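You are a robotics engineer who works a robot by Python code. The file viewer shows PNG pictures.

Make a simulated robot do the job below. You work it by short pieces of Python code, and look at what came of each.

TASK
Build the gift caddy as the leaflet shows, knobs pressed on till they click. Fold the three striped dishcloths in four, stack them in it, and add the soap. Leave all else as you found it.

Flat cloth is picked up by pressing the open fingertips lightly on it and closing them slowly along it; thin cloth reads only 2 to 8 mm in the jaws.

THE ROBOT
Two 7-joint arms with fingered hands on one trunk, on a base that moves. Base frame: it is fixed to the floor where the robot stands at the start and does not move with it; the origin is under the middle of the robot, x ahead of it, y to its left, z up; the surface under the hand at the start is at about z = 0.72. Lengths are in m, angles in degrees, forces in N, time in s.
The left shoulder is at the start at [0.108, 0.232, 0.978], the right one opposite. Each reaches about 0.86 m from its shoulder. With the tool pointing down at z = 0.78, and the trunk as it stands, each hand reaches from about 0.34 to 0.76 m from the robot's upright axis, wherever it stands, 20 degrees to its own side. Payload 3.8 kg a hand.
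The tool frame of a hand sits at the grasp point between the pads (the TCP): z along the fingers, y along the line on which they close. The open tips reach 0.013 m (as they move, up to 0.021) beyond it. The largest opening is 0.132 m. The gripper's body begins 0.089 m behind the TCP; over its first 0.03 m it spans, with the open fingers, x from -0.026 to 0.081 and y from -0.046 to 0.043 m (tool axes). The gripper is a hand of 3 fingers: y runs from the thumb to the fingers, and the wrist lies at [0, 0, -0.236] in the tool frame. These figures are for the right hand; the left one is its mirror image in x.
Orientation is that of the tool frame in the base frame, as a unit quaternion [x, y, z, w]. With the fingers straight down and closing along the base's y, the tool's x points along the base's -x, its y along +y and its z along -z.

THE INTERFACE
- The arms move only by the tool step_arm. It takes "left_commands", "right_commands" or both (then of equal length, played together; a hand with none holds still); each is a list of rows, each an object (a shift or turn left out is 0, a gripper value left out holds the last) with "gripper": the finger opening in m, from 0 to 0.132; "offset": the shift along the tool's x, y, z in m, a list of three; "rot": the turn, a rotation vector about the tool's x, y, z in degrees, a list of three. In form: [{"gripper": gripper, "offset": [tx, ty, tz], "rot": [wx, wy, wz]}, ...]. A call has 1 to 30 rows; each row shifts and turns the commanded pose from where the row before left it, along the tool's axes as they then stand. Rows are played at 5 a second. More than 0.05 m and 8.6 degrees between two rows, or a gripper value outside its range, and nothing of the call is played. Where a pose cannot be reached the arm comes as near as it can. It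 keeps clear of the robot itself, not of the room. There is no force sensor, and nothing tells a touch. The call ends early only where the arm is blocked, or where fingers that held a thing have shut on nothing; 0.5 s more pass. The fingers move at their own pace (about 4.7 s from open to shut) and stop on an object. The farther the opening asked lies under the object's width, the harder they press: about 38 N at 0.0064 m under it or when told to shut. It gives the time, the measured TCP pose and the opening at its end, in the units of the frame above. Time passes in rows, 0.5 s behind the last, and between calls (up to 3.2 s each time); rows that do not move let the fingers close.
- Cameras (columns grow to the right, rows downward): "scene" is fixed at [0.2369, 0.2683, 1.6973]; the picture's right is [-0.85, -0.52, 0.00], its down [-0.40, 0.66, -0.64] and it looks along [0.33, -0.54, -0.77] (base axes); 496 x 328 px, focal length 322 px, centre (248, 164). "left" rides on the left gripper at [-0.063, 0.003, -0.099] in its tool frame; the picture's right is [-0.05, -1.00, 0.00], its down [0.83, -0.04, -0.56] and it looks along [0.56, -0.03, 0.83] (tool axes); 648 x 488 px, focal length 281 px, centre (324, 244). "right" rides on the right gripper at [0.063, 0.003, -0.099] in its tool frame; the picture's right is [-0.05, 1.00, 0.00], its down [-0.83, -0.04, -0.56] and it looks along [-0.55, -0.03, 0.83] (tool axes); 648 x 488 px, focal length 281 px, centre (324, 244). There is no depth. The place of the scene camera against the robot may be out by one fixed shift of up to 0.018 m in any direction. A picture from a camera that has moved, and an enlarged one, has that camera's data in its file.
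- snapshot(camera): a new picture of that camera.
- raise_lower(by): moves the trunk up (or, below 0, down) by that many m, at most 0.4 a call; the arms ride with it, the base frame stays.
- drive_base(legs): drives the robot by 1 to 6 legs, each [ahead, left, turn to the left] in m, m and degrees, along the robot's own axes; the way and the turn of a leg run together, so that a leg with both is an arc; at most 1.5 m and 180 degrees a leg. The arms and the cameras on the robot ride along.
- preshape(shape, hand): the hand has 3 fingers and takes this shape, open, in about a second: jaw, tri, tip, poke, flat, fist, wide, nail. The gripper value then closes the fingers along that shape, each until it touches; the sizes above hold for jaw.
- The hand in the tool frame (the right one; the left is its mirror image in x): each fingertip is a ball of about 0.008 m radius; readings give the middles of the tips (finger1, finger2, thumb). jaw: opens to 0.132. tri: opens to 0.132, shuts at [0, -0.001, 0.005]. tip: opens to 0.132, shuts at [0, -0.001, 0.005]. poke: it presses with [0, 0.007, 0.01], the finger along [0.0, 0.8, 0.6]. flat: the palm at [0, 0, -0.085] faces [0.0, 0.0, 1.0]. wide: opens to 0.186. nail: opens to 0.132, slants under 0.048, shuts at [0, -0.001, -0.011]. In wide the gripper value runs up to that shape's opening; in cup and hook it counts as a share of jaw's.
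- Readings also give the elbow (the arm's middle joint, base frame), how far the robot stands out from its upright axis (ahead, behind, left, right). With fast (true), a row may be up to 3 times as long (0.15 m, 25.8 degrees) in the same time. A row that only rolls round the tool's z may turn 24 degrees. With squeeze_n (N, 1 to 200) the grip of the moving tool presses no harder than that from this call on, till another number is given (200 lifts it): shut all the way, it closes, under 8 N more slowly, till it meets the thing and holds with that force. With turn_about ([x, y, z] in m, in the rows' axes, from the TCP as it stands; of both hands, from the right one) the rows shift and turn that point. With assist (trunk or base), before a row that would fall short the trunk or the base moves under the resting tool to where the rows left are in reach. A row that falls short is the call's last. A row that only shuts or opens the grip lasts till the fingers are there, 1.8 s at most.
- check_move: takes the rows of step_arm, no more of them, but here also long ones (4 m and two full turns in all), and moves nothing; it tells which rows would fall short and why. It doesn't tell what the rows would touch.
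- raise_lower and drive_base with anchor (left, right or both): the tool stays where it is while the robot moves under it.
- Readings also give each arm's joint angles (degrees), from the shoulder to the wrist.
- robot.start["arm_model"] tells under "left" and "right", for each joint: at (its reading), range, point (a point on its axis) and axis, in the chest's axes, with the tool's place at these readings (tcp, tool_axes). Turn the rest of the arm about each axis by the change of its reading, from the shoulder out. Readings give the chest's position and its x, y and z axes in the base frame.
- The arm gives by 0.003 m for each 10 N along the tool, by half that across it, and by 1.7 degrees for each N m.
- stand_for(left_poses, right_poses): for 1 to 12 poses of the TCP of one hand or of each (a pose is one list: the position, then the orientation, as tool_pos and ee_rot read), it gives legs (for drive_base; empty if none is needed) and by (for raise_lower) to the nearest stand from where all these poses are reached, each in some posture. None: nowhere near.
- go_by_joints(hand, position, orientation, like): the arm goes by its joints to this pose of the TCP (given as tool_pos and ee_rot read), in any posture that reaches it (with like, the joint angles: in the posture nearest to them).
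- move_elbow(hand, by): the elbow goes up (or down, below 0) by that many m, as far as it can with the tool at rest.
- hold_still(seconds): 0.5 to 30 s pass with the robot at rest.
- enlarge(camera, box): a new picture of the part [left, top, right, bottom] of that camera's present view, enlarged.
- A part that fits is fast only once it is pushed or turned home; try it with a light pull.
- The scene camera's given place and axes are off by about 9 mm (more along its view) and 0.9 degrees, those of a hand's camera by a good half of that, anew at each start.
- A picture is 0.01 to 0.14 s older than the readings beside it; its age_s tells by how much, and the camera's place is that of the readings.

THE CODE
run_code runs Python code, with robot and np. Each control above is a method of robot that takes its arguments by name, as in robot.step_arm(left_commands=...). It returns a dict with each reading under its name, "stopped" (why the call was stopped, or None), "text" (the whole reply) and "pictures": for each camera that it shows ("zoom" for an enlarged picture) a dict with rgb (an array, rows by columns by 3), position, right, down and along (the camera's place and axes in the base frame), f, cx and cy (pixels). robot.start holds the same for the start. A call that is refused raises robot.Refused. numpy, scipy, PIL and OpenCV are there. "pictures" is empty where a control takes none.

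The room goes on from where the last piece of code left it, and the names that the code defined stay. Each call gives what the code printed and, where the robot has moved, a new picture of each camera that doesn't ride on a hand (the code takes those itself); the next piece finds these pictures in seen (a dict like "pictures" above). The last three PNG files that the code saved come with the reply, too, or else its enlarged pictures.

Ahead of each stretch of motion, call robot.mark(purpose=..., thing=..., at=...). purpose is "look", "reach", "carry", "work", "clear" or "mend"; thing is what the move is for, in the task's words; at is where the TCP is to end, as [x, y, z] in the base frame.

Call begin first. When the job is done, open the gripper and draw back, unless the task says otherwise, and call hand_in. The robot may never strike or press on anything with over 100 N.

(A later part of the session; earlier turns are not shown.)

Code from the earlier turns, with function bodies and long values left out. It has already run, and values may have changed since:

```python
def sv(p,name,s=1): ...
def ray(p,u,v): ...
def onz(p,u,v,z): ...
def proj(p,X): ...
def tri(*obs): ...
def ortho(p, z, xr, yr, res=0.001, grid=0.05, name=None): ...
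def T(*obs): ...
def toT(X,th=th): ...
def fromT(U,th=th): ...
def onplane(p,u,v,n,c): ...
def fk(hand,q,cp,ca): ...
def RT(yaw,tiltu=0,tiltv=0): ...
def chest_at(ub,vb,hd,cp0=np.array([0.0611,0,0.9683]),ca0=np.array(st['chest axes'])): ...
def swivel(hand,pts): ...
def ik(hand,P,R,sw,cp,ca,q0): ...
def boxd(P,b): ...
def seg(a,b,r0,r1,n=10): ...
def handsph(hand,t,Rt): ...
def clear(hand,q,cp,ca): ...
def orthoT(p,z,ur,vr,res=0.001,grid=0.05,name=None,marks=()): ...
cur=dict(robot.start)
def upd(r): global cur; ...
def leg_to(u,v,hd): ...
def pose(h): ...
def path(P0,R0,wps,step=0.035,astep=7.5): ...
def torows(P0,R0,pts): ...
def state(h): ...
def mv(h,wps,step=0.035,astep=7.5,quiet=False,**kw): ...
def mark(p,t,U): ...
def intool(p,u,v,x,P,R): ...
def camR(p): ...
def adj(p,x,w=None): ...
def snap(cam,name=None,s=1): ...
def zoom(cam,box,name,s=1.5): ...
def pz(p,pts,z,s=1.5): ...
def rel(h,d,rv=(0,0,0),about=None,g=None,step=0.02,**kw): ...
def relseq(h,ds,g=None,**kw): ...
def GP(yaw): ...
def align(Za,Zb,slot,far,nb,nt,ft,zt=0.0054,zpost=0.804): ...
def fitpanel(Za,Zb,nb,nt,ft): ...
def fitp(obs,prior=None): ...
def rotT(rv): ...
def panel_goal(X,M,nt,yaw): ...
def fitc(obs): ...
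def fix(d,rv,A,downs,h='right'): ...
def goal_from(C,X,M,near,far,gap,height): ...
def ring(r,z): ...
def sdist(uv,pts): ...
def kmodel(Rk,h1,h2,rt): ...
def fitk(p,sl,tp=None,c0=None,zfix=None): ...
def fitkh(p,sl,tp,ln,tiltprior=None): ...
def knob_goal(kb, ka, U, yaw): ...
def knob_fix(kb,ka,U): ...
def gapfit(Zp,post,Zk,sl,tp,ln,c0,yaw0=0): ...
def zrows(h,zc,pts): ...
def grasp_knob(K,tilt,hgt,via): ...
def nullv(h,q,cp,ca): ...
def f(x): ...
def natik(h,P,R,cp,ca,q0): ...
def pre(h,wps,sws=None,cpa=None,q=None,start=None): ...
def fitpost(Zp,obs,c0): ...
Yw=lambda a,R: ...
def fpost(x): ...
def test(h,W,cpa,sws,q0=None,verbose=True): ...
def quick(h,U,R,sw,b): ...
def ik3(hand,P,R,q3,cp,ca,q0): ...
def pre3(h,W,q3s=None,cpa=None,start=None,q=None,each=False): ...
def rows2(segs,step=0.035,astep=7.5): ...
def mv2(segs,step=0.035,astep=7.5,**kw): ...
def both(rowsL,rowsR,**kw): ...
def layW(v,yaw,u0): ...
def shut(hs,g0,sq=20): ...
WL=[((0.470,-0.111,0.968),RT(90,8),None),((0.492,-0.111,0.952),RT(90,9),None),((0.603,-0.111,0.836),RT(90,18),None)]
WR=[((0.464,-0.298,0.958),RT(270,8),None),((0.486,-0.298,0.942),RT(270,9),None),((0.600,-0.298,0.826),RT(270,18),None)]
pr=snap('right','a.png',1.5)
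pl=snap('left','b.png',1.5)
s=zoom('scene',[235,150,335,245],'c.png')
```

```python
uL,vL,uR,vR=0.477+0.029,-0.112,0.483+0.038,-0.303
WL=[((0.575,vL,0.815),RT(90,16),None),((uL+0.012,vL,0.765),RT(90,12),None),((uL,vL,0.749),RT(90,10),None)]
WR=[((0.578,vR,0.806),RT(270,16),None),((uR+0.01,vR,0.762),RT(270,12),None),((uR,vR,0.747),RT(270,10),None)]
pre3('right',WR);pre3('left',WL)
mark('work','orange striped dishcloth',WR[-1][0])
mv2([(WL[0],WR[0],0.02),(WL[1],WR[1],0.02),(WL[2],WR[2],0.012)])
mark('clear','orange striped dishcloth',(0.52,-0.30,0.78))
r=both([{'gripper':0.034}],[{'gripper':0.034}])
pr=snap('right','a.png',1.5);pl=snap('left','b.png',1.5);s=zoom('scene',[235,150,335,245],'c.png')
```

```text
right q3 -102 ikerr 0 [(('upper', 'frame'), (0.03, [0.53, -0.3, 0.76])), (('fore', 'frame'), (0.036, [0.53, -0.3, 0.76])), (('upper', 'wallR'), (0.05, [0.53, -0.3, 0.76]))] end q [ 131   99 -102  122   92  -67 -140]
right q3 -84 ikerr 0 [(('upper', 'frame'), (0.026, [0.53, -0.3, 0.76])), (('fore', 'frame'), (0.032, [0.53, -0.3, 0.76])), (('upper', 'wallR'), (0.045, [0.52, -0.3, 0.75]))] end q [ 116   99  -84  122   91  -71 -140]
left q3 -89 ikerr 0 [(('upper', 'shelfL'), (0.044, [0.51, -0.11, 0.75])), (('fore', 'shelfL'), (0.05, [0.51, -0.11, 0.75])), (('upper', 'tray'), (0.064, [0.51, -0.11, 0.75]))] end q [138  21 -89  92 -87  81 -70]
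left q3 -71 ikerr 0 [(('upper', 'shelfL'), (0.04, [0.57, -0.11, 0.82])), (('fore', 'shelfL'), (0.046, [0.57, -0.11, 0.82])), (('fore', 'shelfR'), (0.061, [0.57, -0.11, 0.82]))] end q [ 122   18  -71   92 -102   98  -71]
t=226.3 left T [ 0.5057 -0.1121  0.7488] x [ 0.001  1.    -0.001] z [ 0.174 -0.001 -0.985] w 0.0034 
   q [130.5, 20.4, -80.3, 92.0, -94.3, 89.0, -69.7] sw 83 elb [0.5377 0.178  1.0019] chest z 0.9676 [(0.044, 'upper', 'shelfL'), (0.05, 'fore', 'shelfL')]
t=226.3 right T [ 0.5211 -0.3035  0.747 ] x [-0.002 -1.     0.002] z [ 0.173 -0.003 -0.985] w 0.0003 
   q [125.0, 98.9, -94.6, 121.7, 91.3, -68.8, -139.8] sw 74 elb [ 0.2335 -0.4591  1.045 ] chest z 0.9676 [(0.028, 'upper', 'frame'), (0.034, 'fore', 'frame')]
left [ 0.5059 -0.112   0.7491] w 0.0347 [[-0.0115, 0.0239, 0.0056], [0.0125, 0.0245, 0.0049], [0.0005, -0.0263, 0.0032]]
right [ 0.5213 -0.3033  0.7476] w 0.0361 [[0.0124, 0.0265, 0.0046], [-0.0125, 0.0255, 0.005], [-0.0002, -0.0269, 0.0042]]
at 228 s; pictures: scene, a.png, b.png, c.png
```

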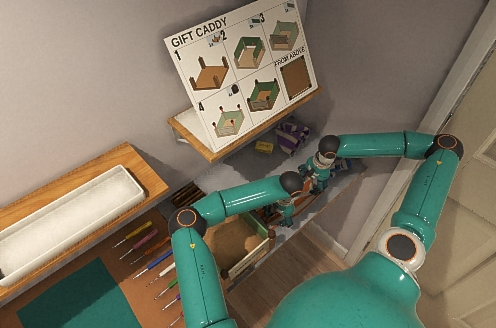

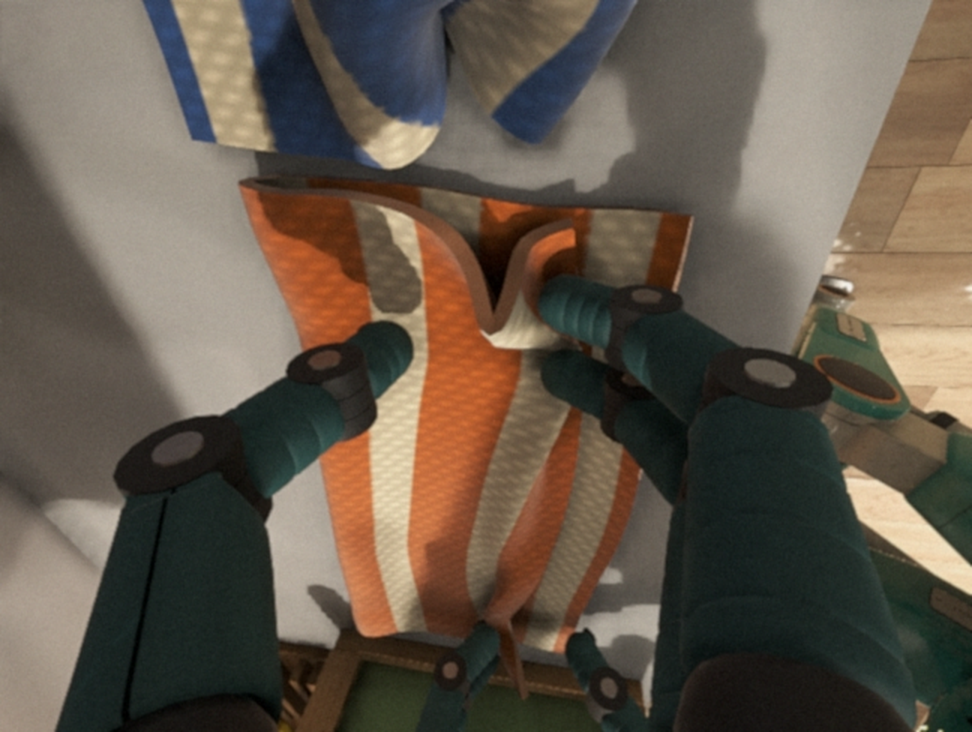

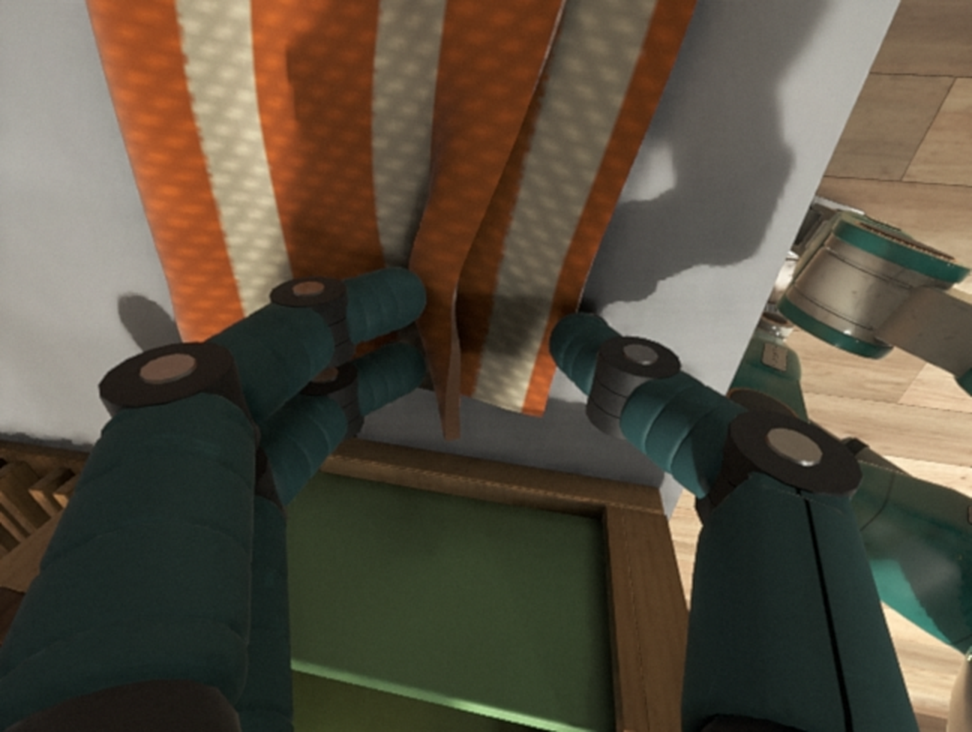

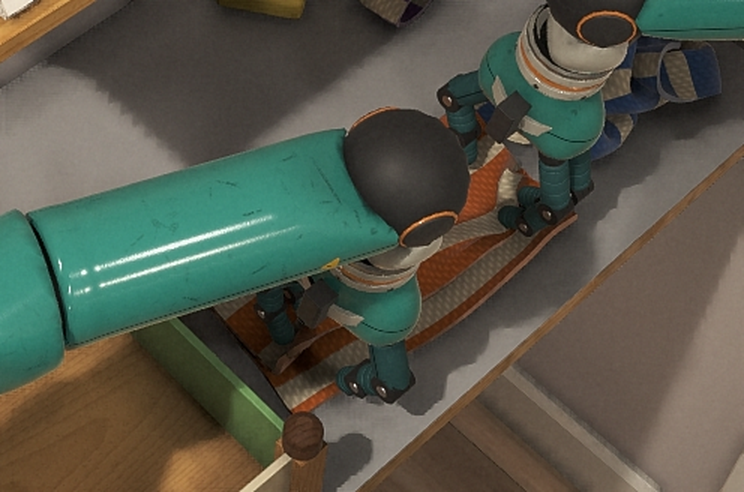

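```python
WL=[((uL-0.018,vL,0.752),RT(90,9),None),((uL-0.036,vL,0.760),RT(90,8),None),((uL-0.036,vL,0.785),RT(90,6),None)]
WR=[((uR-0.004,vR,0.757),RT(270,9),None),((uR-0.010,vR,0.770),RT(270,8),None),((uR-0.012,vR,0.790),RT(270,6),None)]
mv2([(WL[0],WR[0],0.012),(WL[1],WR[1],0.012),(WL[2],WR[2],0.025)])
pr=snap('right','a.png',1.5);pl=snap('left','b.png',1.5);s=zoom('scene',[235,150,335,245],'c.png')
```

```text
t=229.1 left T [ 0.4693 -0.1118  0.7852] x [-0.001  1.    -0.002] z [ 0.109 -0.002 -0.994] w 0.0347 
   q [132.9, 20.1, -75.8, 94.1, -88.2, 92.2, -66.9] sw 85 elb [0.5336 0.1737 1.0171] chest z 0.9676 [(0.043, 'upper', 'shelfL'), (0.049, 'fore', 'shelfL')]
t=229.1 right T [ 0.5092 -0.3032  0.7896] x [ 0.003 -1.     0.001] z [ 0.104 -0.001 -0.995] w 0.035 
   q [128.9, 99.4, -90.7, 120.0, 98.9, -78.5, -142.6] sw 78 elb [ 0.23   -0.4581  1.0531] chest z 0.9676 [(0.03, 'upper', 'frame'), (0.036, 'fore', 'frame')]
at 229 s; pictures: scene, a.png, b.png, c.png
```

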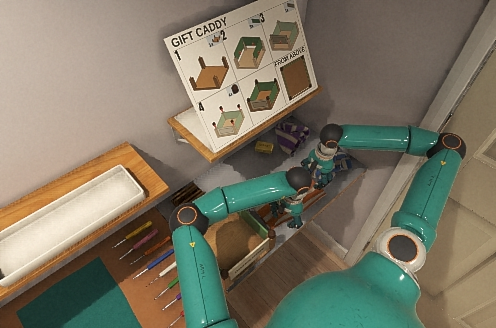

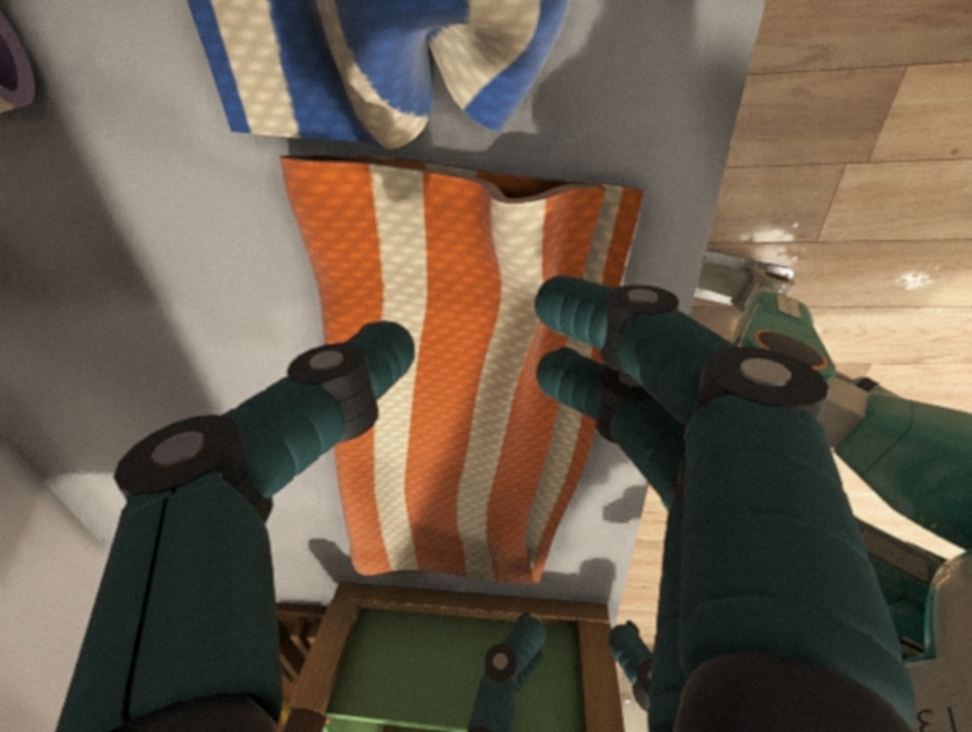

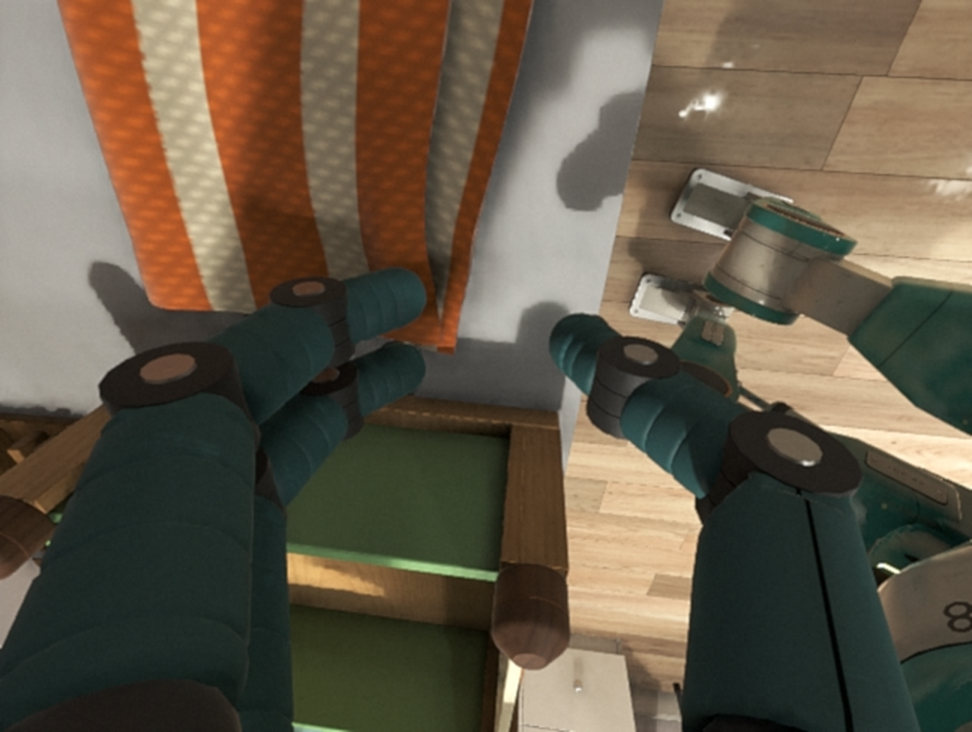

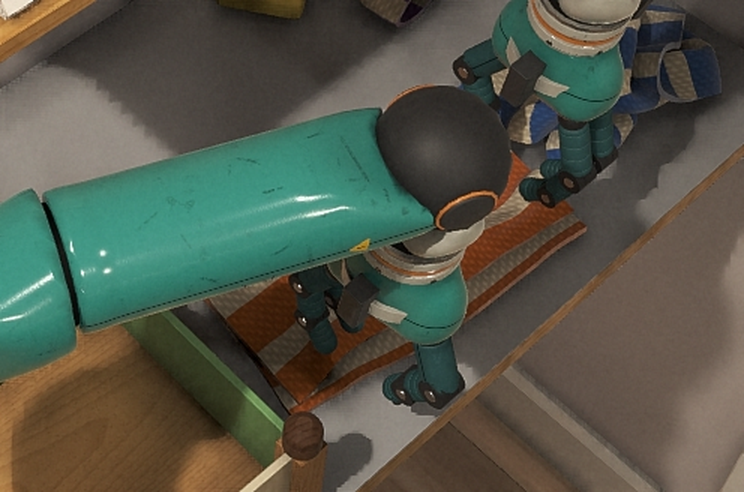

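```python
print('R',pz(pr,[(281,158),(643,190),(604,186),(355,574),(540,582),(335,460),(585,460)],0.729).round(4).tolist())
print('L',pz(pl,[(152,306),(454,351),(225,310),(58,0),(534,0)],0.731).round(4).tolist())
def intool(h,p,px,x):
    P,R=pose(h);d=p['along']+p['right']*(px[0]/1.5-p['cx'])/p['f']+p['down']*(px[1]/1.5-p['cy'])/p['f'];d=R.T@d;o=R.T@(np.array(p['position'])-P);return (o+d*(x-o[0])/d[0]).round(4)
print('right w',cur['right_width'],'thumb DIP',intool('right',pr,(324,359),0.011),'PIP',intool('right',pr,(176,448),0.012),'finger DIP',intool('right',pr,(643,296),0.022),'PIP',intool('right',pr,(765,373),0.023))
print('caddy in L: FR post corners',pz(pl,[(502,566),(567,567)],0.8065),'base',pz(pl,[(560,411)],0.74))
WL=[((0.50,-0.16,0.80),RT(45,3),0.044),((0.54,-0.21,0.77),RT(0,0),0.044),((0.54,-0.21,0.741),RT(0,0),None),((0.535,-0.21,0.88),RT(0,3),None),((0.535,-0.13,0.955),RT(0,5),None),((0.535,-0.015,0.955),RT(0,5),None),((0.54,-0.015,0.86),RT(0,3),None),((0.54,0.085,0.765),RT(0,0),None),((0.52,0.07,0.86),RT(0,0),None)]
pre3('left',WL,each=True,q3s=(-85,-68))
pre3('right',[((0.53,-0.37,0.84),RT(250,5),None),((0.53,-0.41,0.86),RT(225,5),None)],each=True)
```

```text
R [[0.5852, -0.3493], [0.4545, -0.3343], [0.4681, -0.336], [0.6198, -0.0746], [0.4853, -0.0808], [0.6048, -0.1927], [0.4641, -0.2002]]
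L [[0.6224, -0.0843], [0.4872, -0.0768], [0.5881, -0.0859], [0.6102, -0.1878], [0.466, -0.1932]]
right w 0.035 thumb DIP [ 0.011  -0.0353 -0.0169] PIP [ 0.012  -0.0526 -0.0472] finger DIP [ 0.022   0.0406 -0.014 ] PIP [ 0.023   0.0494 -0.0475]
caddy in L: FR post corners [[ 0.45829 -0.04505]
 [ 0.43818 -0.04915]] base [[ 0.43905 -0.05746]]
     [ 0.5  -0.16  0.8 ] [ 142   14  -85   74  -76   85 -126] sw 73 (0.07, 'upper', 'shelfL')
     [ 0.54 -0.21  0.77] [ 133    7  -76   62  -90   88 -171] sw 87 (0.079, 'wrist', 'shelfR')
     [ 0.54  -0.21   0.741] [ 131    6  -80   62  -90   84 -171] sw 85 (0.09, 'wrist', 'shelfR')
     [ 0.535 -0.21   0.88 ] [ 141    8  -67   60  -90   98 -171] sw 90 (0.08, 'wrist', 'shelfR')
     [ 0.535 -0.13   0.955] [ 141   17  -55   70  -90  113 -171] sw 99 (0.062, 'upper', 'shelfL')
     [ 0.535 -0.015  0.955] [ 144   40  -67   93  -72  105 -171] sw 85 (0.051, 'upper', 'shelfL')
     [ 0.54  -0.015  0.86 ] [ 142   42  -81  100  -73   90 -171] sw 77 (0.036, 'upper', 'shelfL')
     [0.54  0.085 0.765] [ 123   57  -76  118  -84   88 -171] sw 85 (0.026, 'upper', 'shelfL')
     [0.52 0.07 0.86] [ 141   57  -80  115  -68   88 -171] sw 78 (0.044, 'upper', 'shelfL')
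left q3 -85 ikerr (np.float64(3.12), [0.54, -0.21, 0.88]) [(('upper', 'shelfL'), (0.022, [0.54, 0.06, 0.79])), (('fore', 'shelfL'), (0.028, [0.54, 0.06, 0.79])), (('upper', 'tray'), (0.04, [0.54, 0.06, 0.79]))] end q [ 141   57  -80  115  -68   88 -171]
     [ 0.5  -0.16  0.8 ] [ 130   11  -68   74  -92   99 -124] sw 94 (0.071, 'upper', 'shelfL')
     [ 0.54 -0.21  0.77] [ 133    7  -76   62  -90   88 -171] sw 87 (0.079, 'wrist', 'shelfR')
     [ 0.54  -0.21   0.741] [ 131    6  -80   62  -90   85 -171] sw 85 (0.09, 'wrist', 'shelfR')
     [ 0.535 -0.21   0.88 ] [ 141    8  -67   60  -90   98 -171] sw 90 (0.08, 'wrist', 'shelfR')
     [ 0.535 -0.13   0.955] [ 141   17  -55   70  -90  113 -171] sw 99 (0.062, 'upper', 'shelfL')
     [ 0.535 -0.015  0.955] [ 144   40  -67   93  -72  105 -171] sw 85 (0.05, 'upper', 'shelfL')
     [ 0.54  -0.015  0.86 ] [ 132   39  -68   99  -80  100 -169] sw 89 (0.017, 'upper', 'shelfL')
     [0.54  0.085 0.765] [ 116   55  -68  117  -86   94 -171] sw 92 (0.041, 'upper', 'shelfL')
     [0.52 0.07 0.86] [ 131   55  -68  115  -73   97 -169] sw 88 (0.023, 'upper', 'shelfL')
left q3 -68 ikerr (np.float64(3.12), [0.54, -0.21, 0.88]) [(('upper', 'shelfL'), (0.014, [0.54, 0.01, 0.84])), (('fore', 'shelfL'), (0.02, [0.54, 0.01, 0.84])), (('upper', 'tray'), (0.034, [0.54, 0.01, 0.84]))] end q [ 131   55  -68  115  -73   97 -169]
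     [ 0.53 -0.37  0.84] [ 142  100 -101  105  105  -85 -138] sw 80 (0.034, 'upper', 'frame')
     [ 0.53 -0.41  0.86] [ 144  102 -101   98  105  -89 -121] sw 82 (0.034, 'upper', 'frame')
right q3 -101 ikerr 0 [(('upper', 'frame'), (0.032, [0.52, -0.33, 0.81])), (('fore', 'frame'), (0.038, [0.52, -0.33, 0.81])), (('upper', 'wallR'), (0.05, [0.53, -0.41, 0.86]))] end q [ 144  102 -101   98  105  -89 -121]
     [ 0.53 -0.37  0.84] [ 127  100  -83  105  103  -88 -137] sw 83 (0.03, 'upper', 'frame')
     [ 0.53 -0.41  0.86] [ 128  102  -83   98  104  -91 -120] sw 85 (0.031, 'upper', 'frame')
right q3 -83 ikerr 0 [(('upper', 'frame'), (0.028, [0.52, -0.33, 0.81])), (('fore', 'frame'), (0.034, [0.52, -0.33, 0.81])), (('upper', 'wallR'), (0.047, [0.52, -0.33, 0.81]))] end q [ 128  102  -83   98  104  -91 -120]
at 229 s; pictures: none, as the robot has not moved
```

```python
WL=[((0.472,-0.10,0.862),RT(90,5),0.03),((0.475,0.08,0.88),RT(102,3),0.03),((0.475,0.27,0.88),RT(120,0),0.03)]
WR=[((0.515,-0.295,0.80),RT(248,4),0.044),((0.53,-0.245,0.795),RT(208,2),0.044),((0.535,-0.2115,0.785),RT(174,0),0.044)]
pre3('left',WL,q3s=(-82,-62));pre3('right',WR)
mark('reach','orange striped dishcloth',(0.535,-0.2115,0.74))
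mv2(list(zip(WL,WR)),astep=8)
pr=snap('right','a.png',1.5);s=zoom('scene',[235,150,335,245],'c.png')
```

```text
left q3 -82 ikerr 0 [(('upper', 'shelfL'), (0.053, [0.47, -0.11, 0.82])), (('fore', 'shelfL'), (0.059, [0.47, -0.11, 0.82])), (('upper', 'tray'), (0.063, [0.47, 0.01, 0.87]))] end q [146  99 -82 139 -60  93 -68]
left q3 -62 ikerr 0 [(('upper', 'shelfL'), (0.016, [0.47, 0.01, 0.87])), (('fore', 'shelfL'), (0.022, [0.47, 0.01, 0.87])), (('upper', 'tray'), (0.035, [0.47, 0.01, 0.87]))] end q [129  97 -62 139 -59  97 -66]
right q3 -101 ikerr 0 [(('upper', 'frame'), (0.034, [0.51, -0.3, 0.79])), (('fore', 'frame'), (0.04, [0.51, -0.3, 0.79])), (('wrist', 'shelfR'), (0.051, [0.54, -0.21, 0.78]))] end q [ 139   81 -101  115  105  -78  -35]
right q3 -83 ikerr 0 [(('upper', 'frame'), (0.03, [0.51, -0.3, 0.79])), (('fore', 'frame'), (0.036, [0.51, -0.3, 0.79])), (('upper', 'wallR'), (0.05, [0.51, -0.3, 0.79]))] end q [125  82 -83 115 101 -85 -33]
t=232.6 left T [0.4754 0.2695 0.8795] x [-0.498  0.867 -0.001] z [-0.003 -0.003 -1.   ] w 0.0297 
   q [121.8, 96.5, -54.4, 138.1, -59.3, 98.2, -65.2] sw 90 elb [0.4247 0.5598 1.058 ] chest z 0.9676 [(0.102, 'cam', 'shelfL'), (0.108, 'palm', 'shelfL')]
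t=232.6 right T [ 0.5346 -0.2113  0.7846] x [-0.995  0.104 -0.004] z [ 0.004  0.002 -1.   ] w 0.0445 
   q [135.4, 81.8, -95.9, 115.3, 103.7, -79.6, -34.4] sw 74 elb [ 0.3211 -0.4169  1.0671] chest z 0.9676 [(0.052, 'wrist', 'shelfR'), (0.058, 'fore', 'shelfR')]
at 233 s; pictures: scene, a.png, c.png
```

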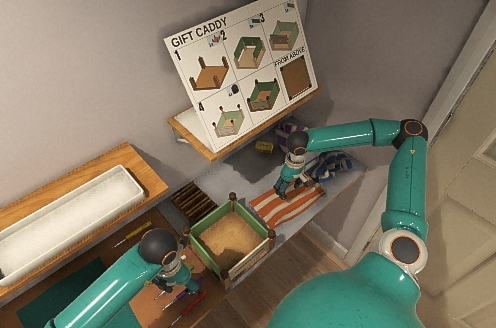

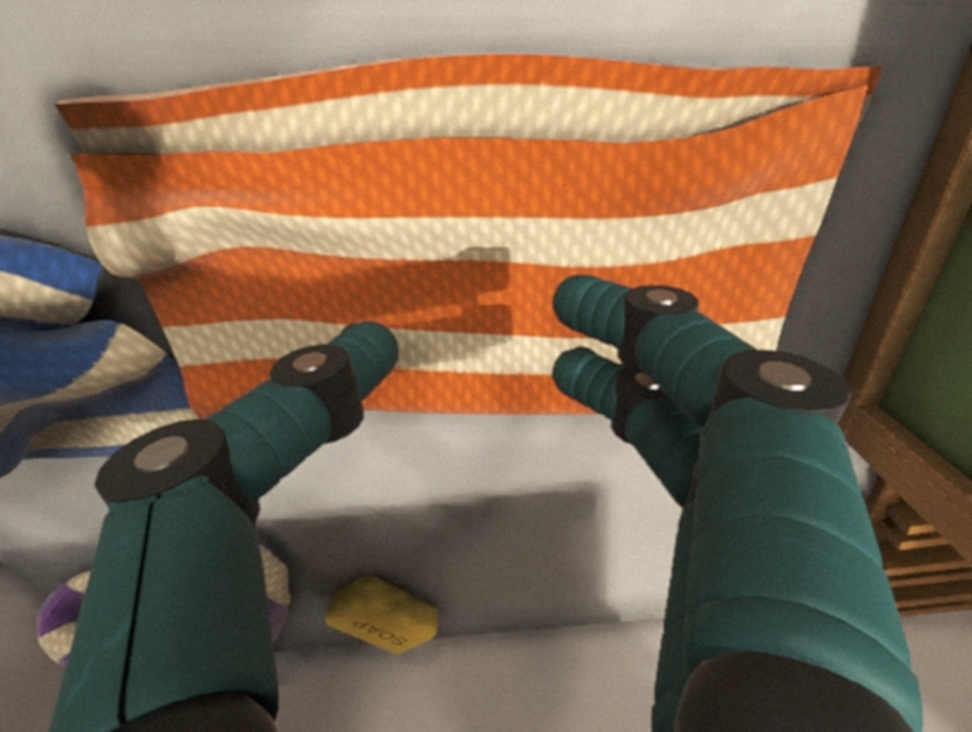

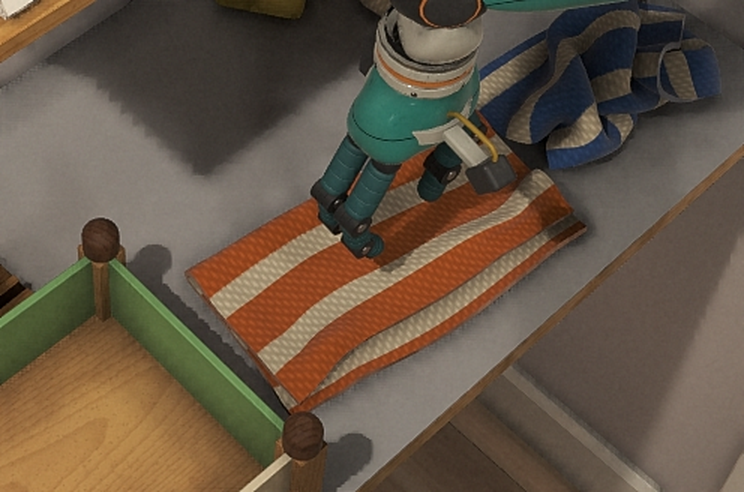

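```python
print('bottom corners',pz(pr,[(55,102),(881,68),(500,55)],0.7275).round(4).tolist())
print('top corners/edge',pz(pr,[(72,155),(866,88),(500,138),(250,152),(700,133)],0.730).round(4).tolist())
print('crease',pz(pr,[(196,418),(480,412),(590,413)],0.729).round(4).tolist(),'sides',pz(pr,[(165,327),(785,317),(813,237),(137,280)],0.729).round(4).tolist())
orthoT(pr,0.729,(0.42,0.66),(-0.40,-0.03),res=0.0004,name='a.png');
```

```text
bottom corners [[0.4541, -0.3353], [0.4864, -0.0755], [0.4644, -0.1928]]
top corners/edge [[0.4688, -0.3383], [0.4909, -0.0803], [0.4864, -0.196], [0.4773, -0.2793], [0.4954, -0.1306]]
crease [[0.5828, -0.3596], [0.6018, -0.222], [0.6113, -0.169]] sides [[0.5341, -0.3458], [0.5718, -0.0862], [0.538, -0.0835], [0.513, -0.3447]]
at 233 s; pictures: a.png
```

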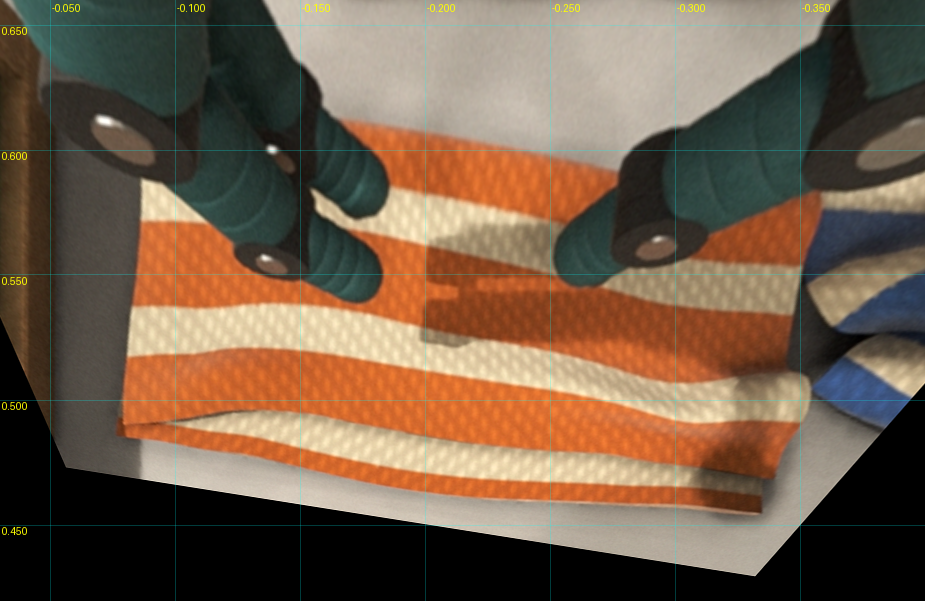

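```python
U=np.array([0.536,-0.2148,0.7372]);R=RT(173,0,1)
mv('right',[(U+[0,0,0.013],R,None,0.02),(U,R,None,0.005)]);print(cur['right_fingertips'])
mark('work','orange striped dishcloth',U)
shut(('right',),0.044,25)
pr=snap('right','a.png',1.5);s=zoom('scene',[235,150,335,245],'c.png')
```

```text
t=233.9 right T [ 0.5365 -0.2146  0.7397] x [-0.993  0.122  0.002] z [ 0.001  0.018 -1.   ] w 0.0448 
   q [131.5, 80.8, -99.5, 115.0, 100.2, -73.3, -34.0] sw 71 elb [ 0.3263 -0.4175  1.0522] chest z 0.9674 [(0.069, 'wrist', 'shelfR'), (0.07, 'upper', 'frame')]
[[0.0124, 0.0286, 0.0054], [-0.0124, 0.0293, 0.0045], [-0.0001, -0.0311, 0.0044]]
right [ 0.5367 -0.2146  0.7395] w 0.0123 [[0.012, 0.0106, 0.0027], [-0.0123, 0.0099, 0.0037], [-0.0004, -0.0081, 0.0009]]
at 237 s; pictures: scene, a.png, c.png
```

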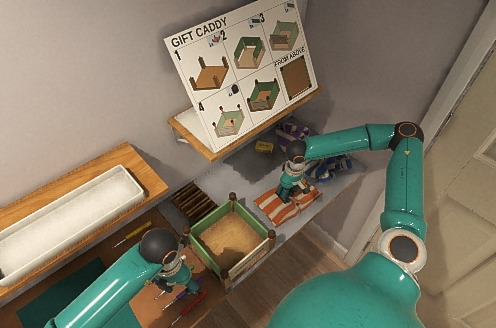

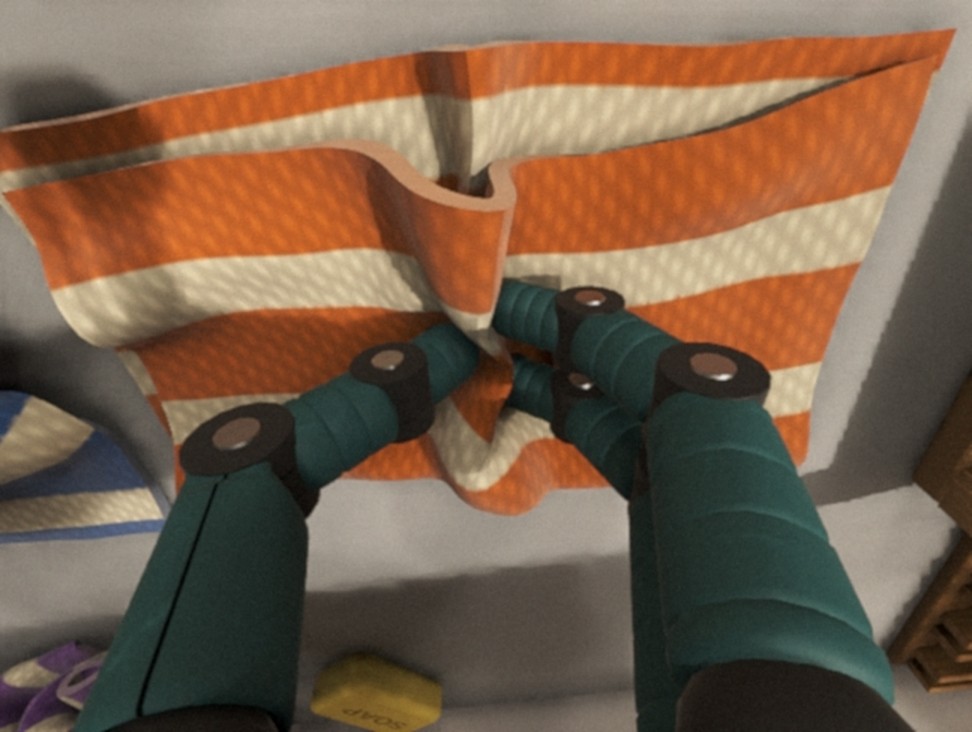

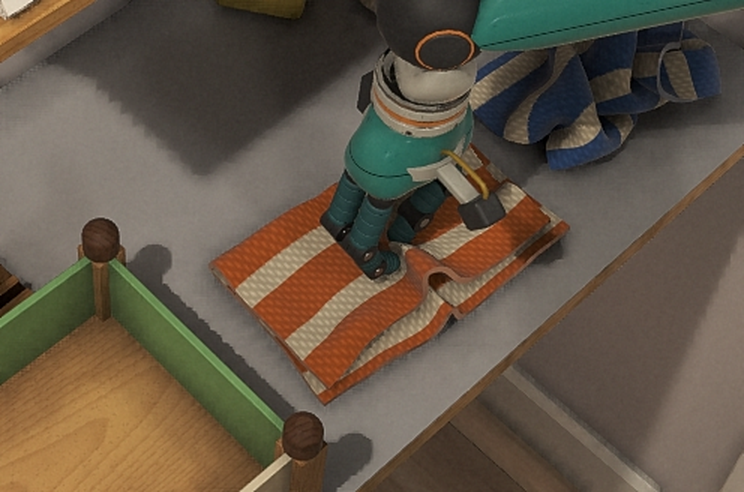

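```python
mv('right',[((0.536,-0.2148,0.755),RT(173,0,0),None,0.008),((0.535,-0.2148,0.81),RT(175,0),None,0.018)]);print(cur['right_fingertips'])
pr=snap('right','a.png',1.5);s=zoom('scene',[235,150,335,245],'c.png')
```

```text
t=238.5 right T [ 0.5349 -0.2154  0.8082] x [-0.996  0.093  0.006] z [-0.006 -0.001 -1.   ] w 0.0098 
   q [137.3, 82.3, -94.4, 113.8, 106.3, -83.2, -36.5] sw 76 elb [ 0.3169 -0.4172  1.0729] chest z 0.9673 [(0.048, 'wrist', 'shelfR'), (0.054, 'fore', 'shelfR')]
[[0.0115, 0.0098, 0.0044], [-0.0119, 0.009, 0.0033], [-0.0004, -0.0081, 0.0009]]
at 239 s; pictures: scene, a.png, c.png
```

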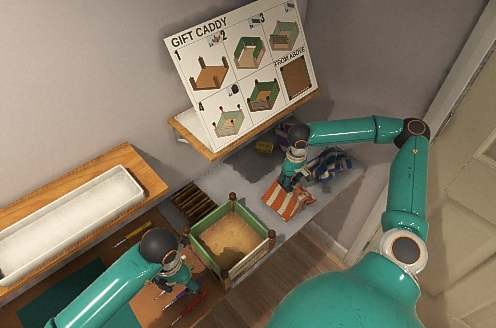

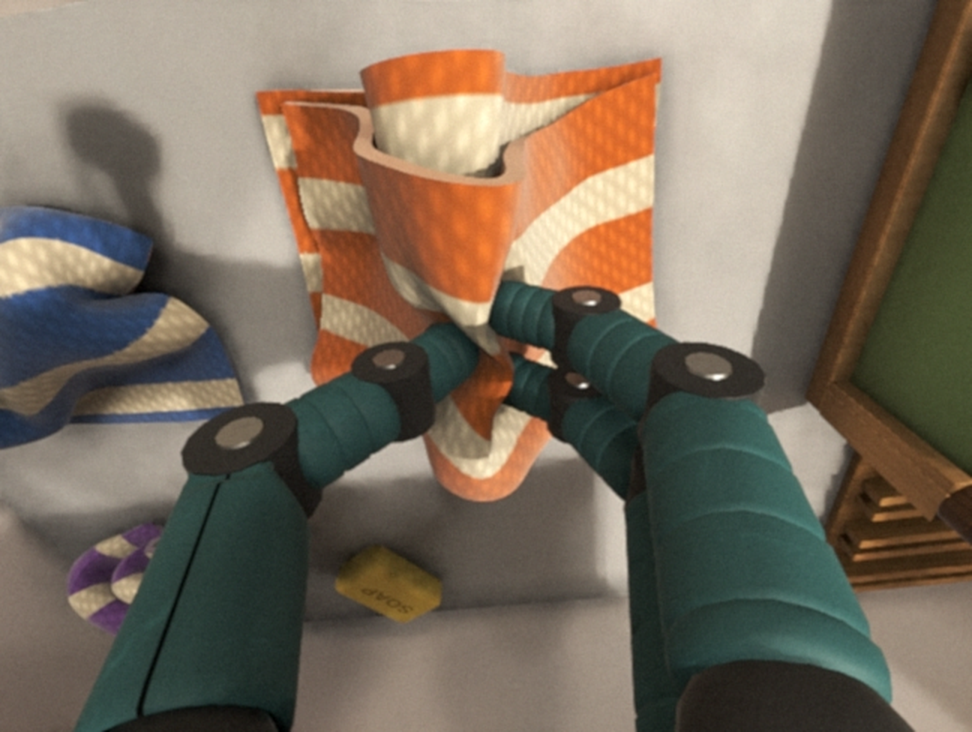

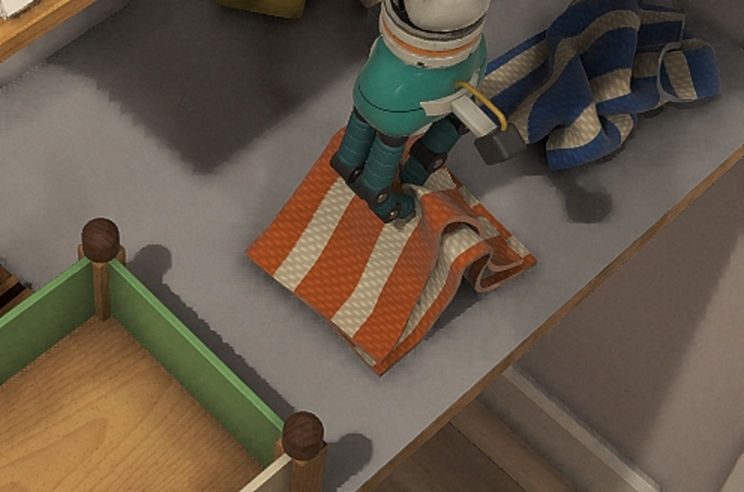

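```python
W=[((0.534,-0.2148,0.885),RT(178,2),None,0.025),((0.533,-0.17,0.955),RT(180,4),None,0.025),((0.533,-0.11,0.975),RT(180,4),None,0.025)]
pre3('right',W+[((0.533,0.0,0.975),RT(180,4),None),((0.535,0.0,0.87),RT(180,3),None),((0.537,0.08,0.765),RT(180,0),None)])
mark('carry','orange striped dishcloth',(0.537,0.08,0.765))
mv('right',W);print(cur['right_fingertips'])
pr=snap('right','a.png',1.5);s=zoom('scene',[225,150,335,255],'c.png');pl=snap('left','b.png',1.5)
```

```text
right q3 -104 ikerr 0 [(('wrist', 'shelfR'), (0.052, [0.53, -0.22, 0.85])), (('fore', 'shelfR'), (0.06, [0.54, 0.04, 0.82])), (('wrist', 'leaflet'), (0.061, [0.53, -0.22, 0.85]))] end q [ 150   34 -104  100  114  -66  -12]
right q3 -86 ikerr 0 [(('wrist', 'shelfR'), (0.052, [0.53, -0.22, 0.85])), (('fore', 'shelfR'), (0.06, [0.54, 0.04, 0.82])), (('wrist', 'leaflet'), (0.061, [0.53, -0.22, 0.85]))] end q [135  35 -86 100 102 -81  -7]
t=241.2 right T [ 0.5323 -0.1092  0.975 ] x [-0.998  0.002 -0.069] z [ 0.069 -0.002 -0.998] w 0.0098 
   q [155.5, 68.4, -85.7, 104.1, 120.0, -97.1, -30.2] sw 77 elb [ 0.3494 -0.3494  1.1479] chest z 0.9674 [(0.07, 'wrist', 'leaflet'), (0.071, 'palm', 'shelfR')]
[[0.0115, 0.0098, 0.0044], [-0.0115, 0.0091, 0.0039], [-0.0004, -0.0081, 0.0009]]
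at 242 s; pictures: scene, a.png, c.png, b.png
```

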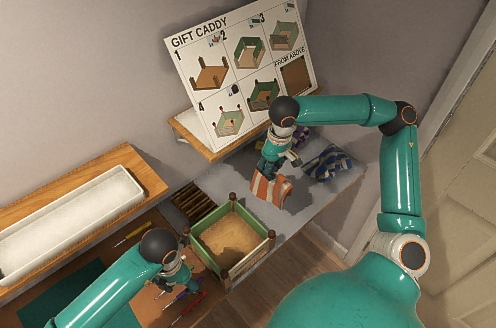

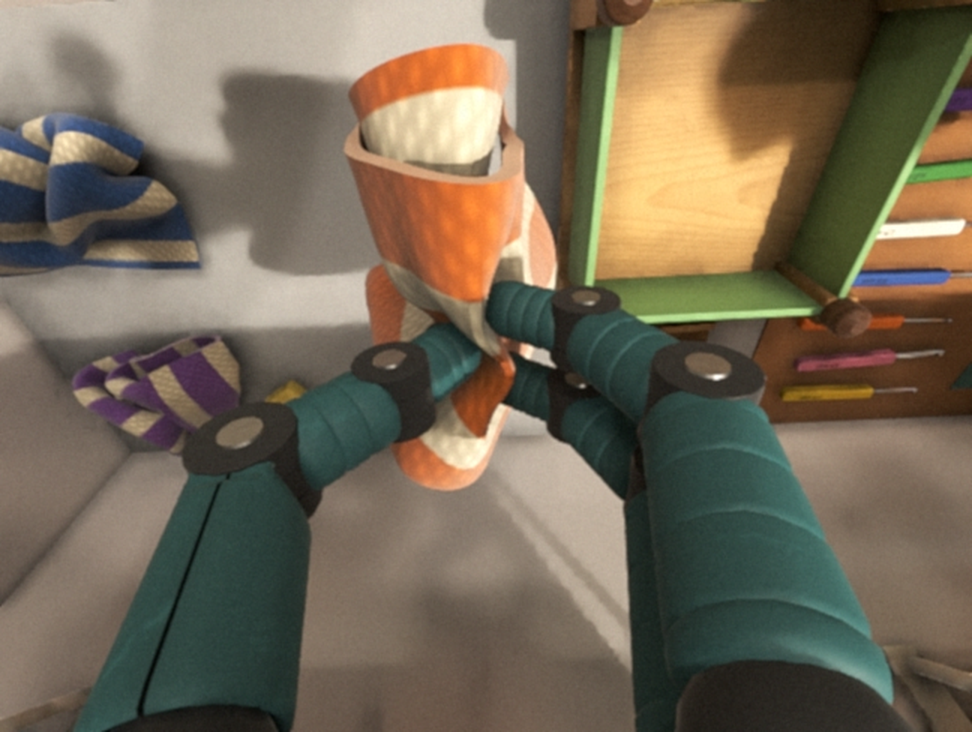

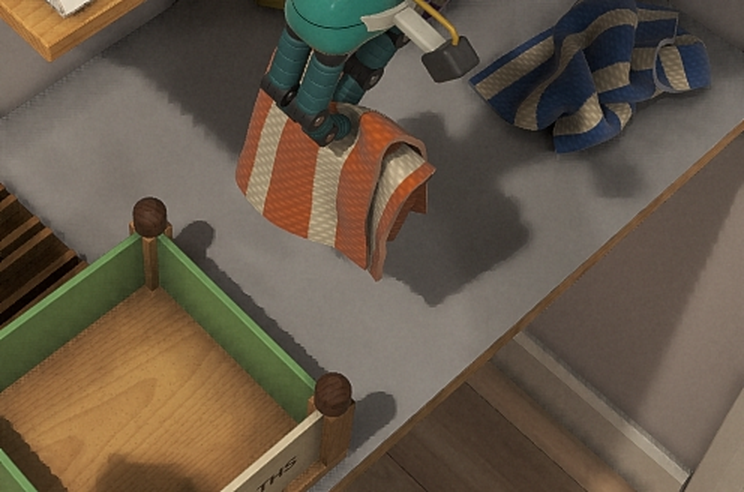

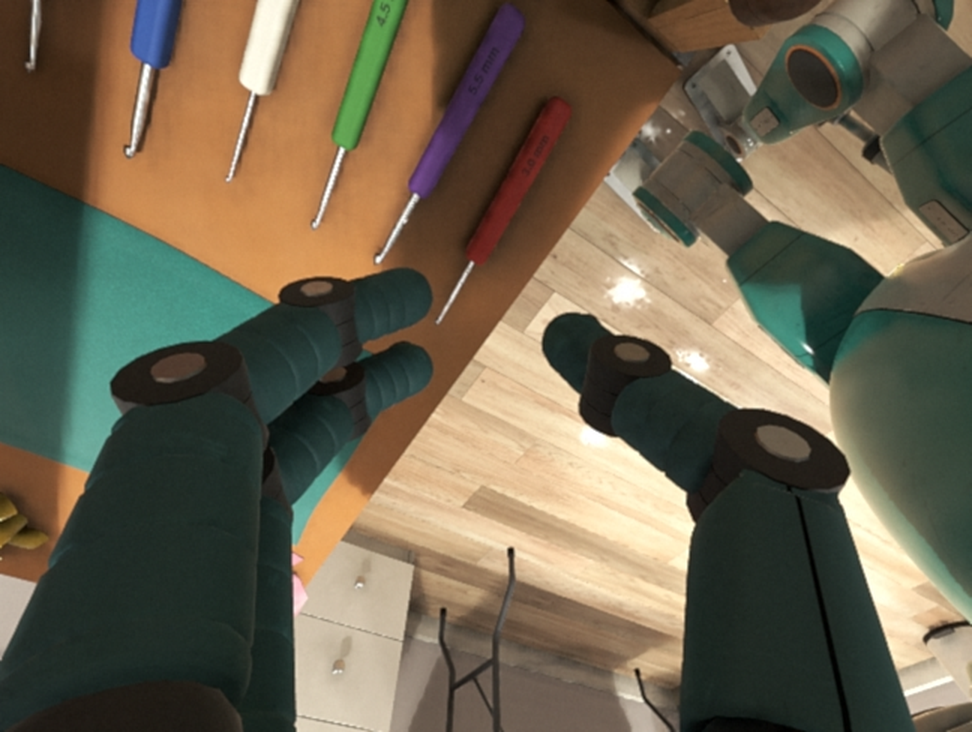

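```python
W=[((0.540,-0.10,0.89),RT(180,2),None,0.03),((0.542,-0.075,0.858),RT(180,1,3),None,0.02),((0.542,-0.03,0.847),RT(180,0,6),None,0.018),((0.542,0.015,0.828),RT(180,0,8),None,0.018),((0.542,0.05,0.805),RT(180,0,8),None,0.015)]
pre3('right',W+[((0.542,0.09,0.77),RT(180,0,8),None)])
mv('right',W);print(cur['right_fingertips'])
pr=snap('right','a.png',1.5);s=zoom('scene',[175,175,295,290],'c.png')
```

```text
right q3 -96 ikerr 0 [(('wrist', 'shelfR'), (0.042, [0.54, -0.03, 0.85])), (('fore', 'shelfR'), (0.048, [0.54, 0.02, 0.83])), (('wrist', 'leaflet'), (0.05, [0.54, -0.03, 0.85]))] end q [142  39 -96 102 109 -66 -12]
right q3 -78 ikerr 0 [(('wrist', 'shelfR'), (0.042, [0.54, -0.03, 0.85])), (('fore', 'shelfR'), (0.048, [0.54, 0.02, 0.83])), (('wrist', 'leaflet'), (0.05, [0.54, -0.03, 0.85]))] end q [128  38 -78 102  97 -80  -8]
t=248.1 right T [0.5419 0.0501 0.805 ] x [-1.    -0.001 -0.   ] z [-0.     0.141 -0.99 ] w 0.0095 
   q [141.4, 46.5, -90.9, 105.5, 110.3, -71.3, -14.7] sw 71 elb [ 0.4426 -0.2618  1.0858] chest z 0.9671 [(0.042, 'wrist', 'shelfR'), (0.048, 'fore', 'shelfR')]
[[0.0115, 0.0098, 0.0044], [-0.0126, 0.0094, 0.0032], [-0.0004, -0.0066, 0.0014]]
at 248 s; pictures: scene, a.png, c.png
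```

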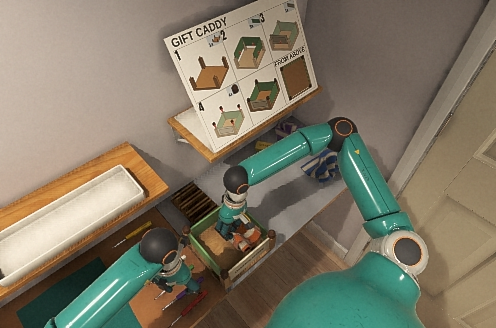

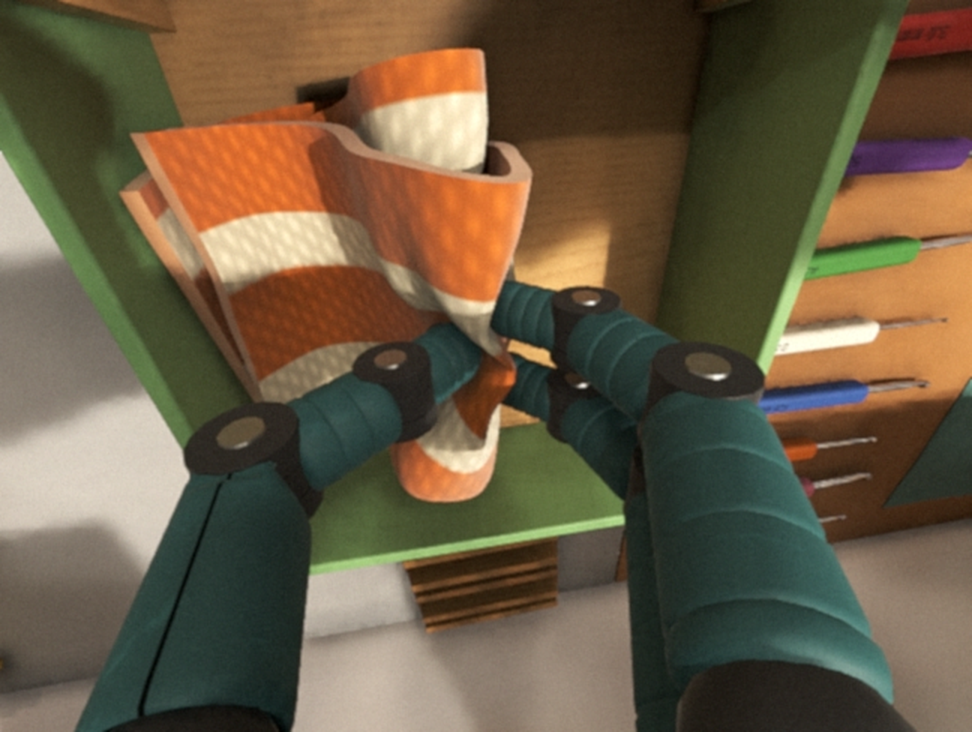

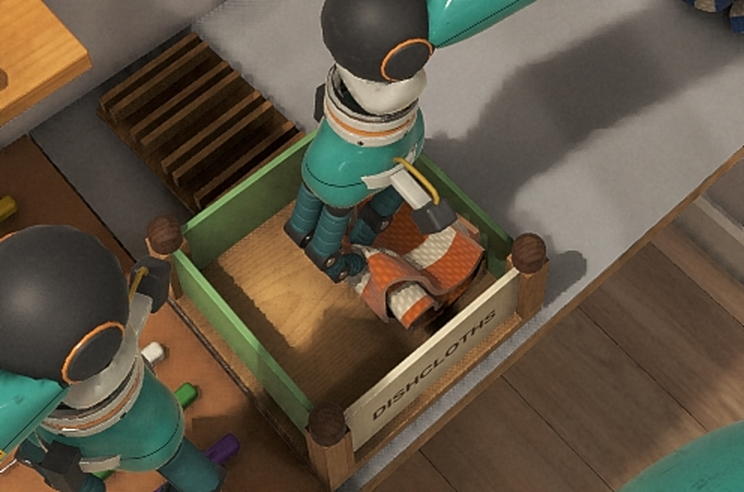

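```python
W=[((0.542,0.075,0.788),RT(180,0,8),None,0.012),((0.542,0.090,0.762),RT(180,0,8),None,0.012)]
mv('right',W);print(cur['right_fingertips'])
pr=snap('right','a.png',1.5);s=zoom('scene',[175,175,295,290],'c.png')
```

```text
t=249.9 right T [0.5423 0.0896 0.7635] x [-1.    -0.001 -0.004] z [ 0.004  0.142 -0.99 ] w 0.0095 
   q [139.1, 38.6, -93.2, 102.1, 106.3, -67.2, -10.9] sw 69 elb [ 0.4614 -0.2229  1.066 ] chest z 0.9675 [(0.055, 'wrist', 'shelfR'), (0.061, 'fore', 'shelfR')]
[[0.0115, 0.0098, 0.0044], [-0.0126, 0.0094, 0.0032], [-0.0004, -0.0066, 0.0014]]
at 250 s; pictures: scene, a.png, c.png
```

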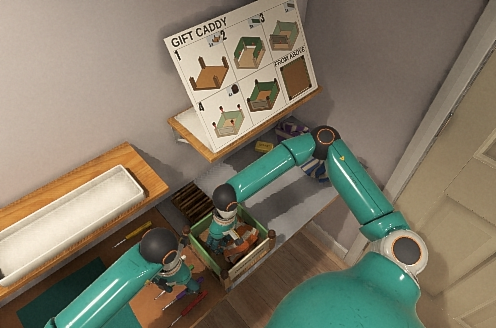

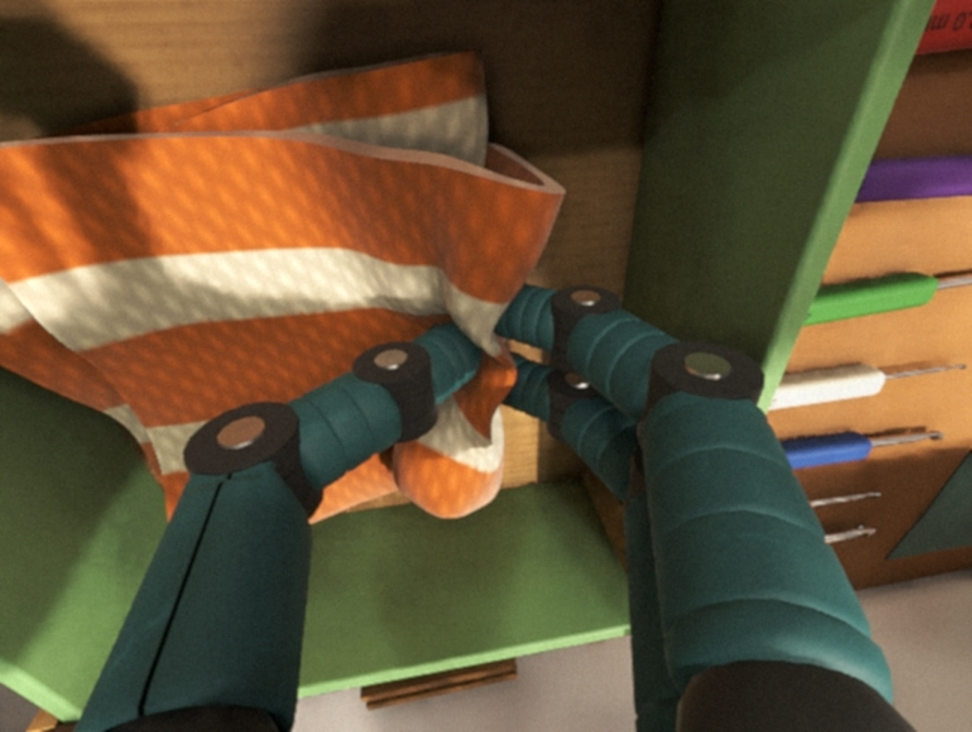

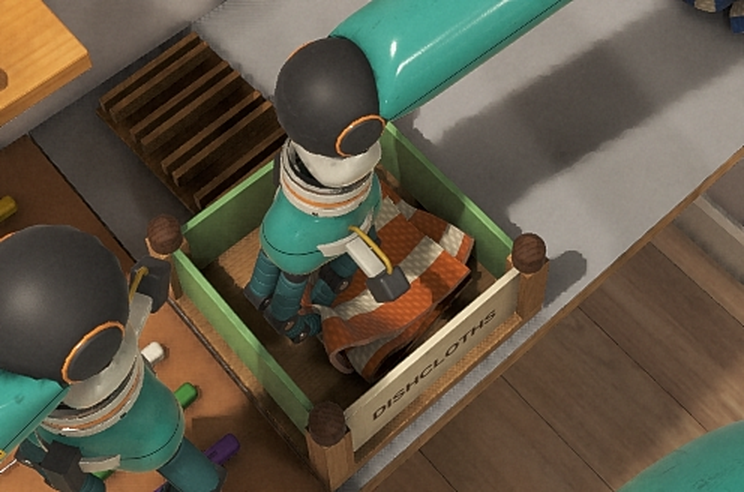

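```python
P,R=pose('right');pip=intool('right',pr,(706,365),0.023);print(pip,toT(P+R@pip),'panel inner top',pz(pr,[(768,375),(900,20)],0.804))
s=zoom('scene',[212,200,268,268],'c.png')
```

```text
[ 0.023   0.0403 -0.0443] [0.5191 0.1232 0.813 ] panel inner top [[0.5306  0.1452 ]
 [0.47381 0.14445]]
at 250 s; pictures: c.png
```

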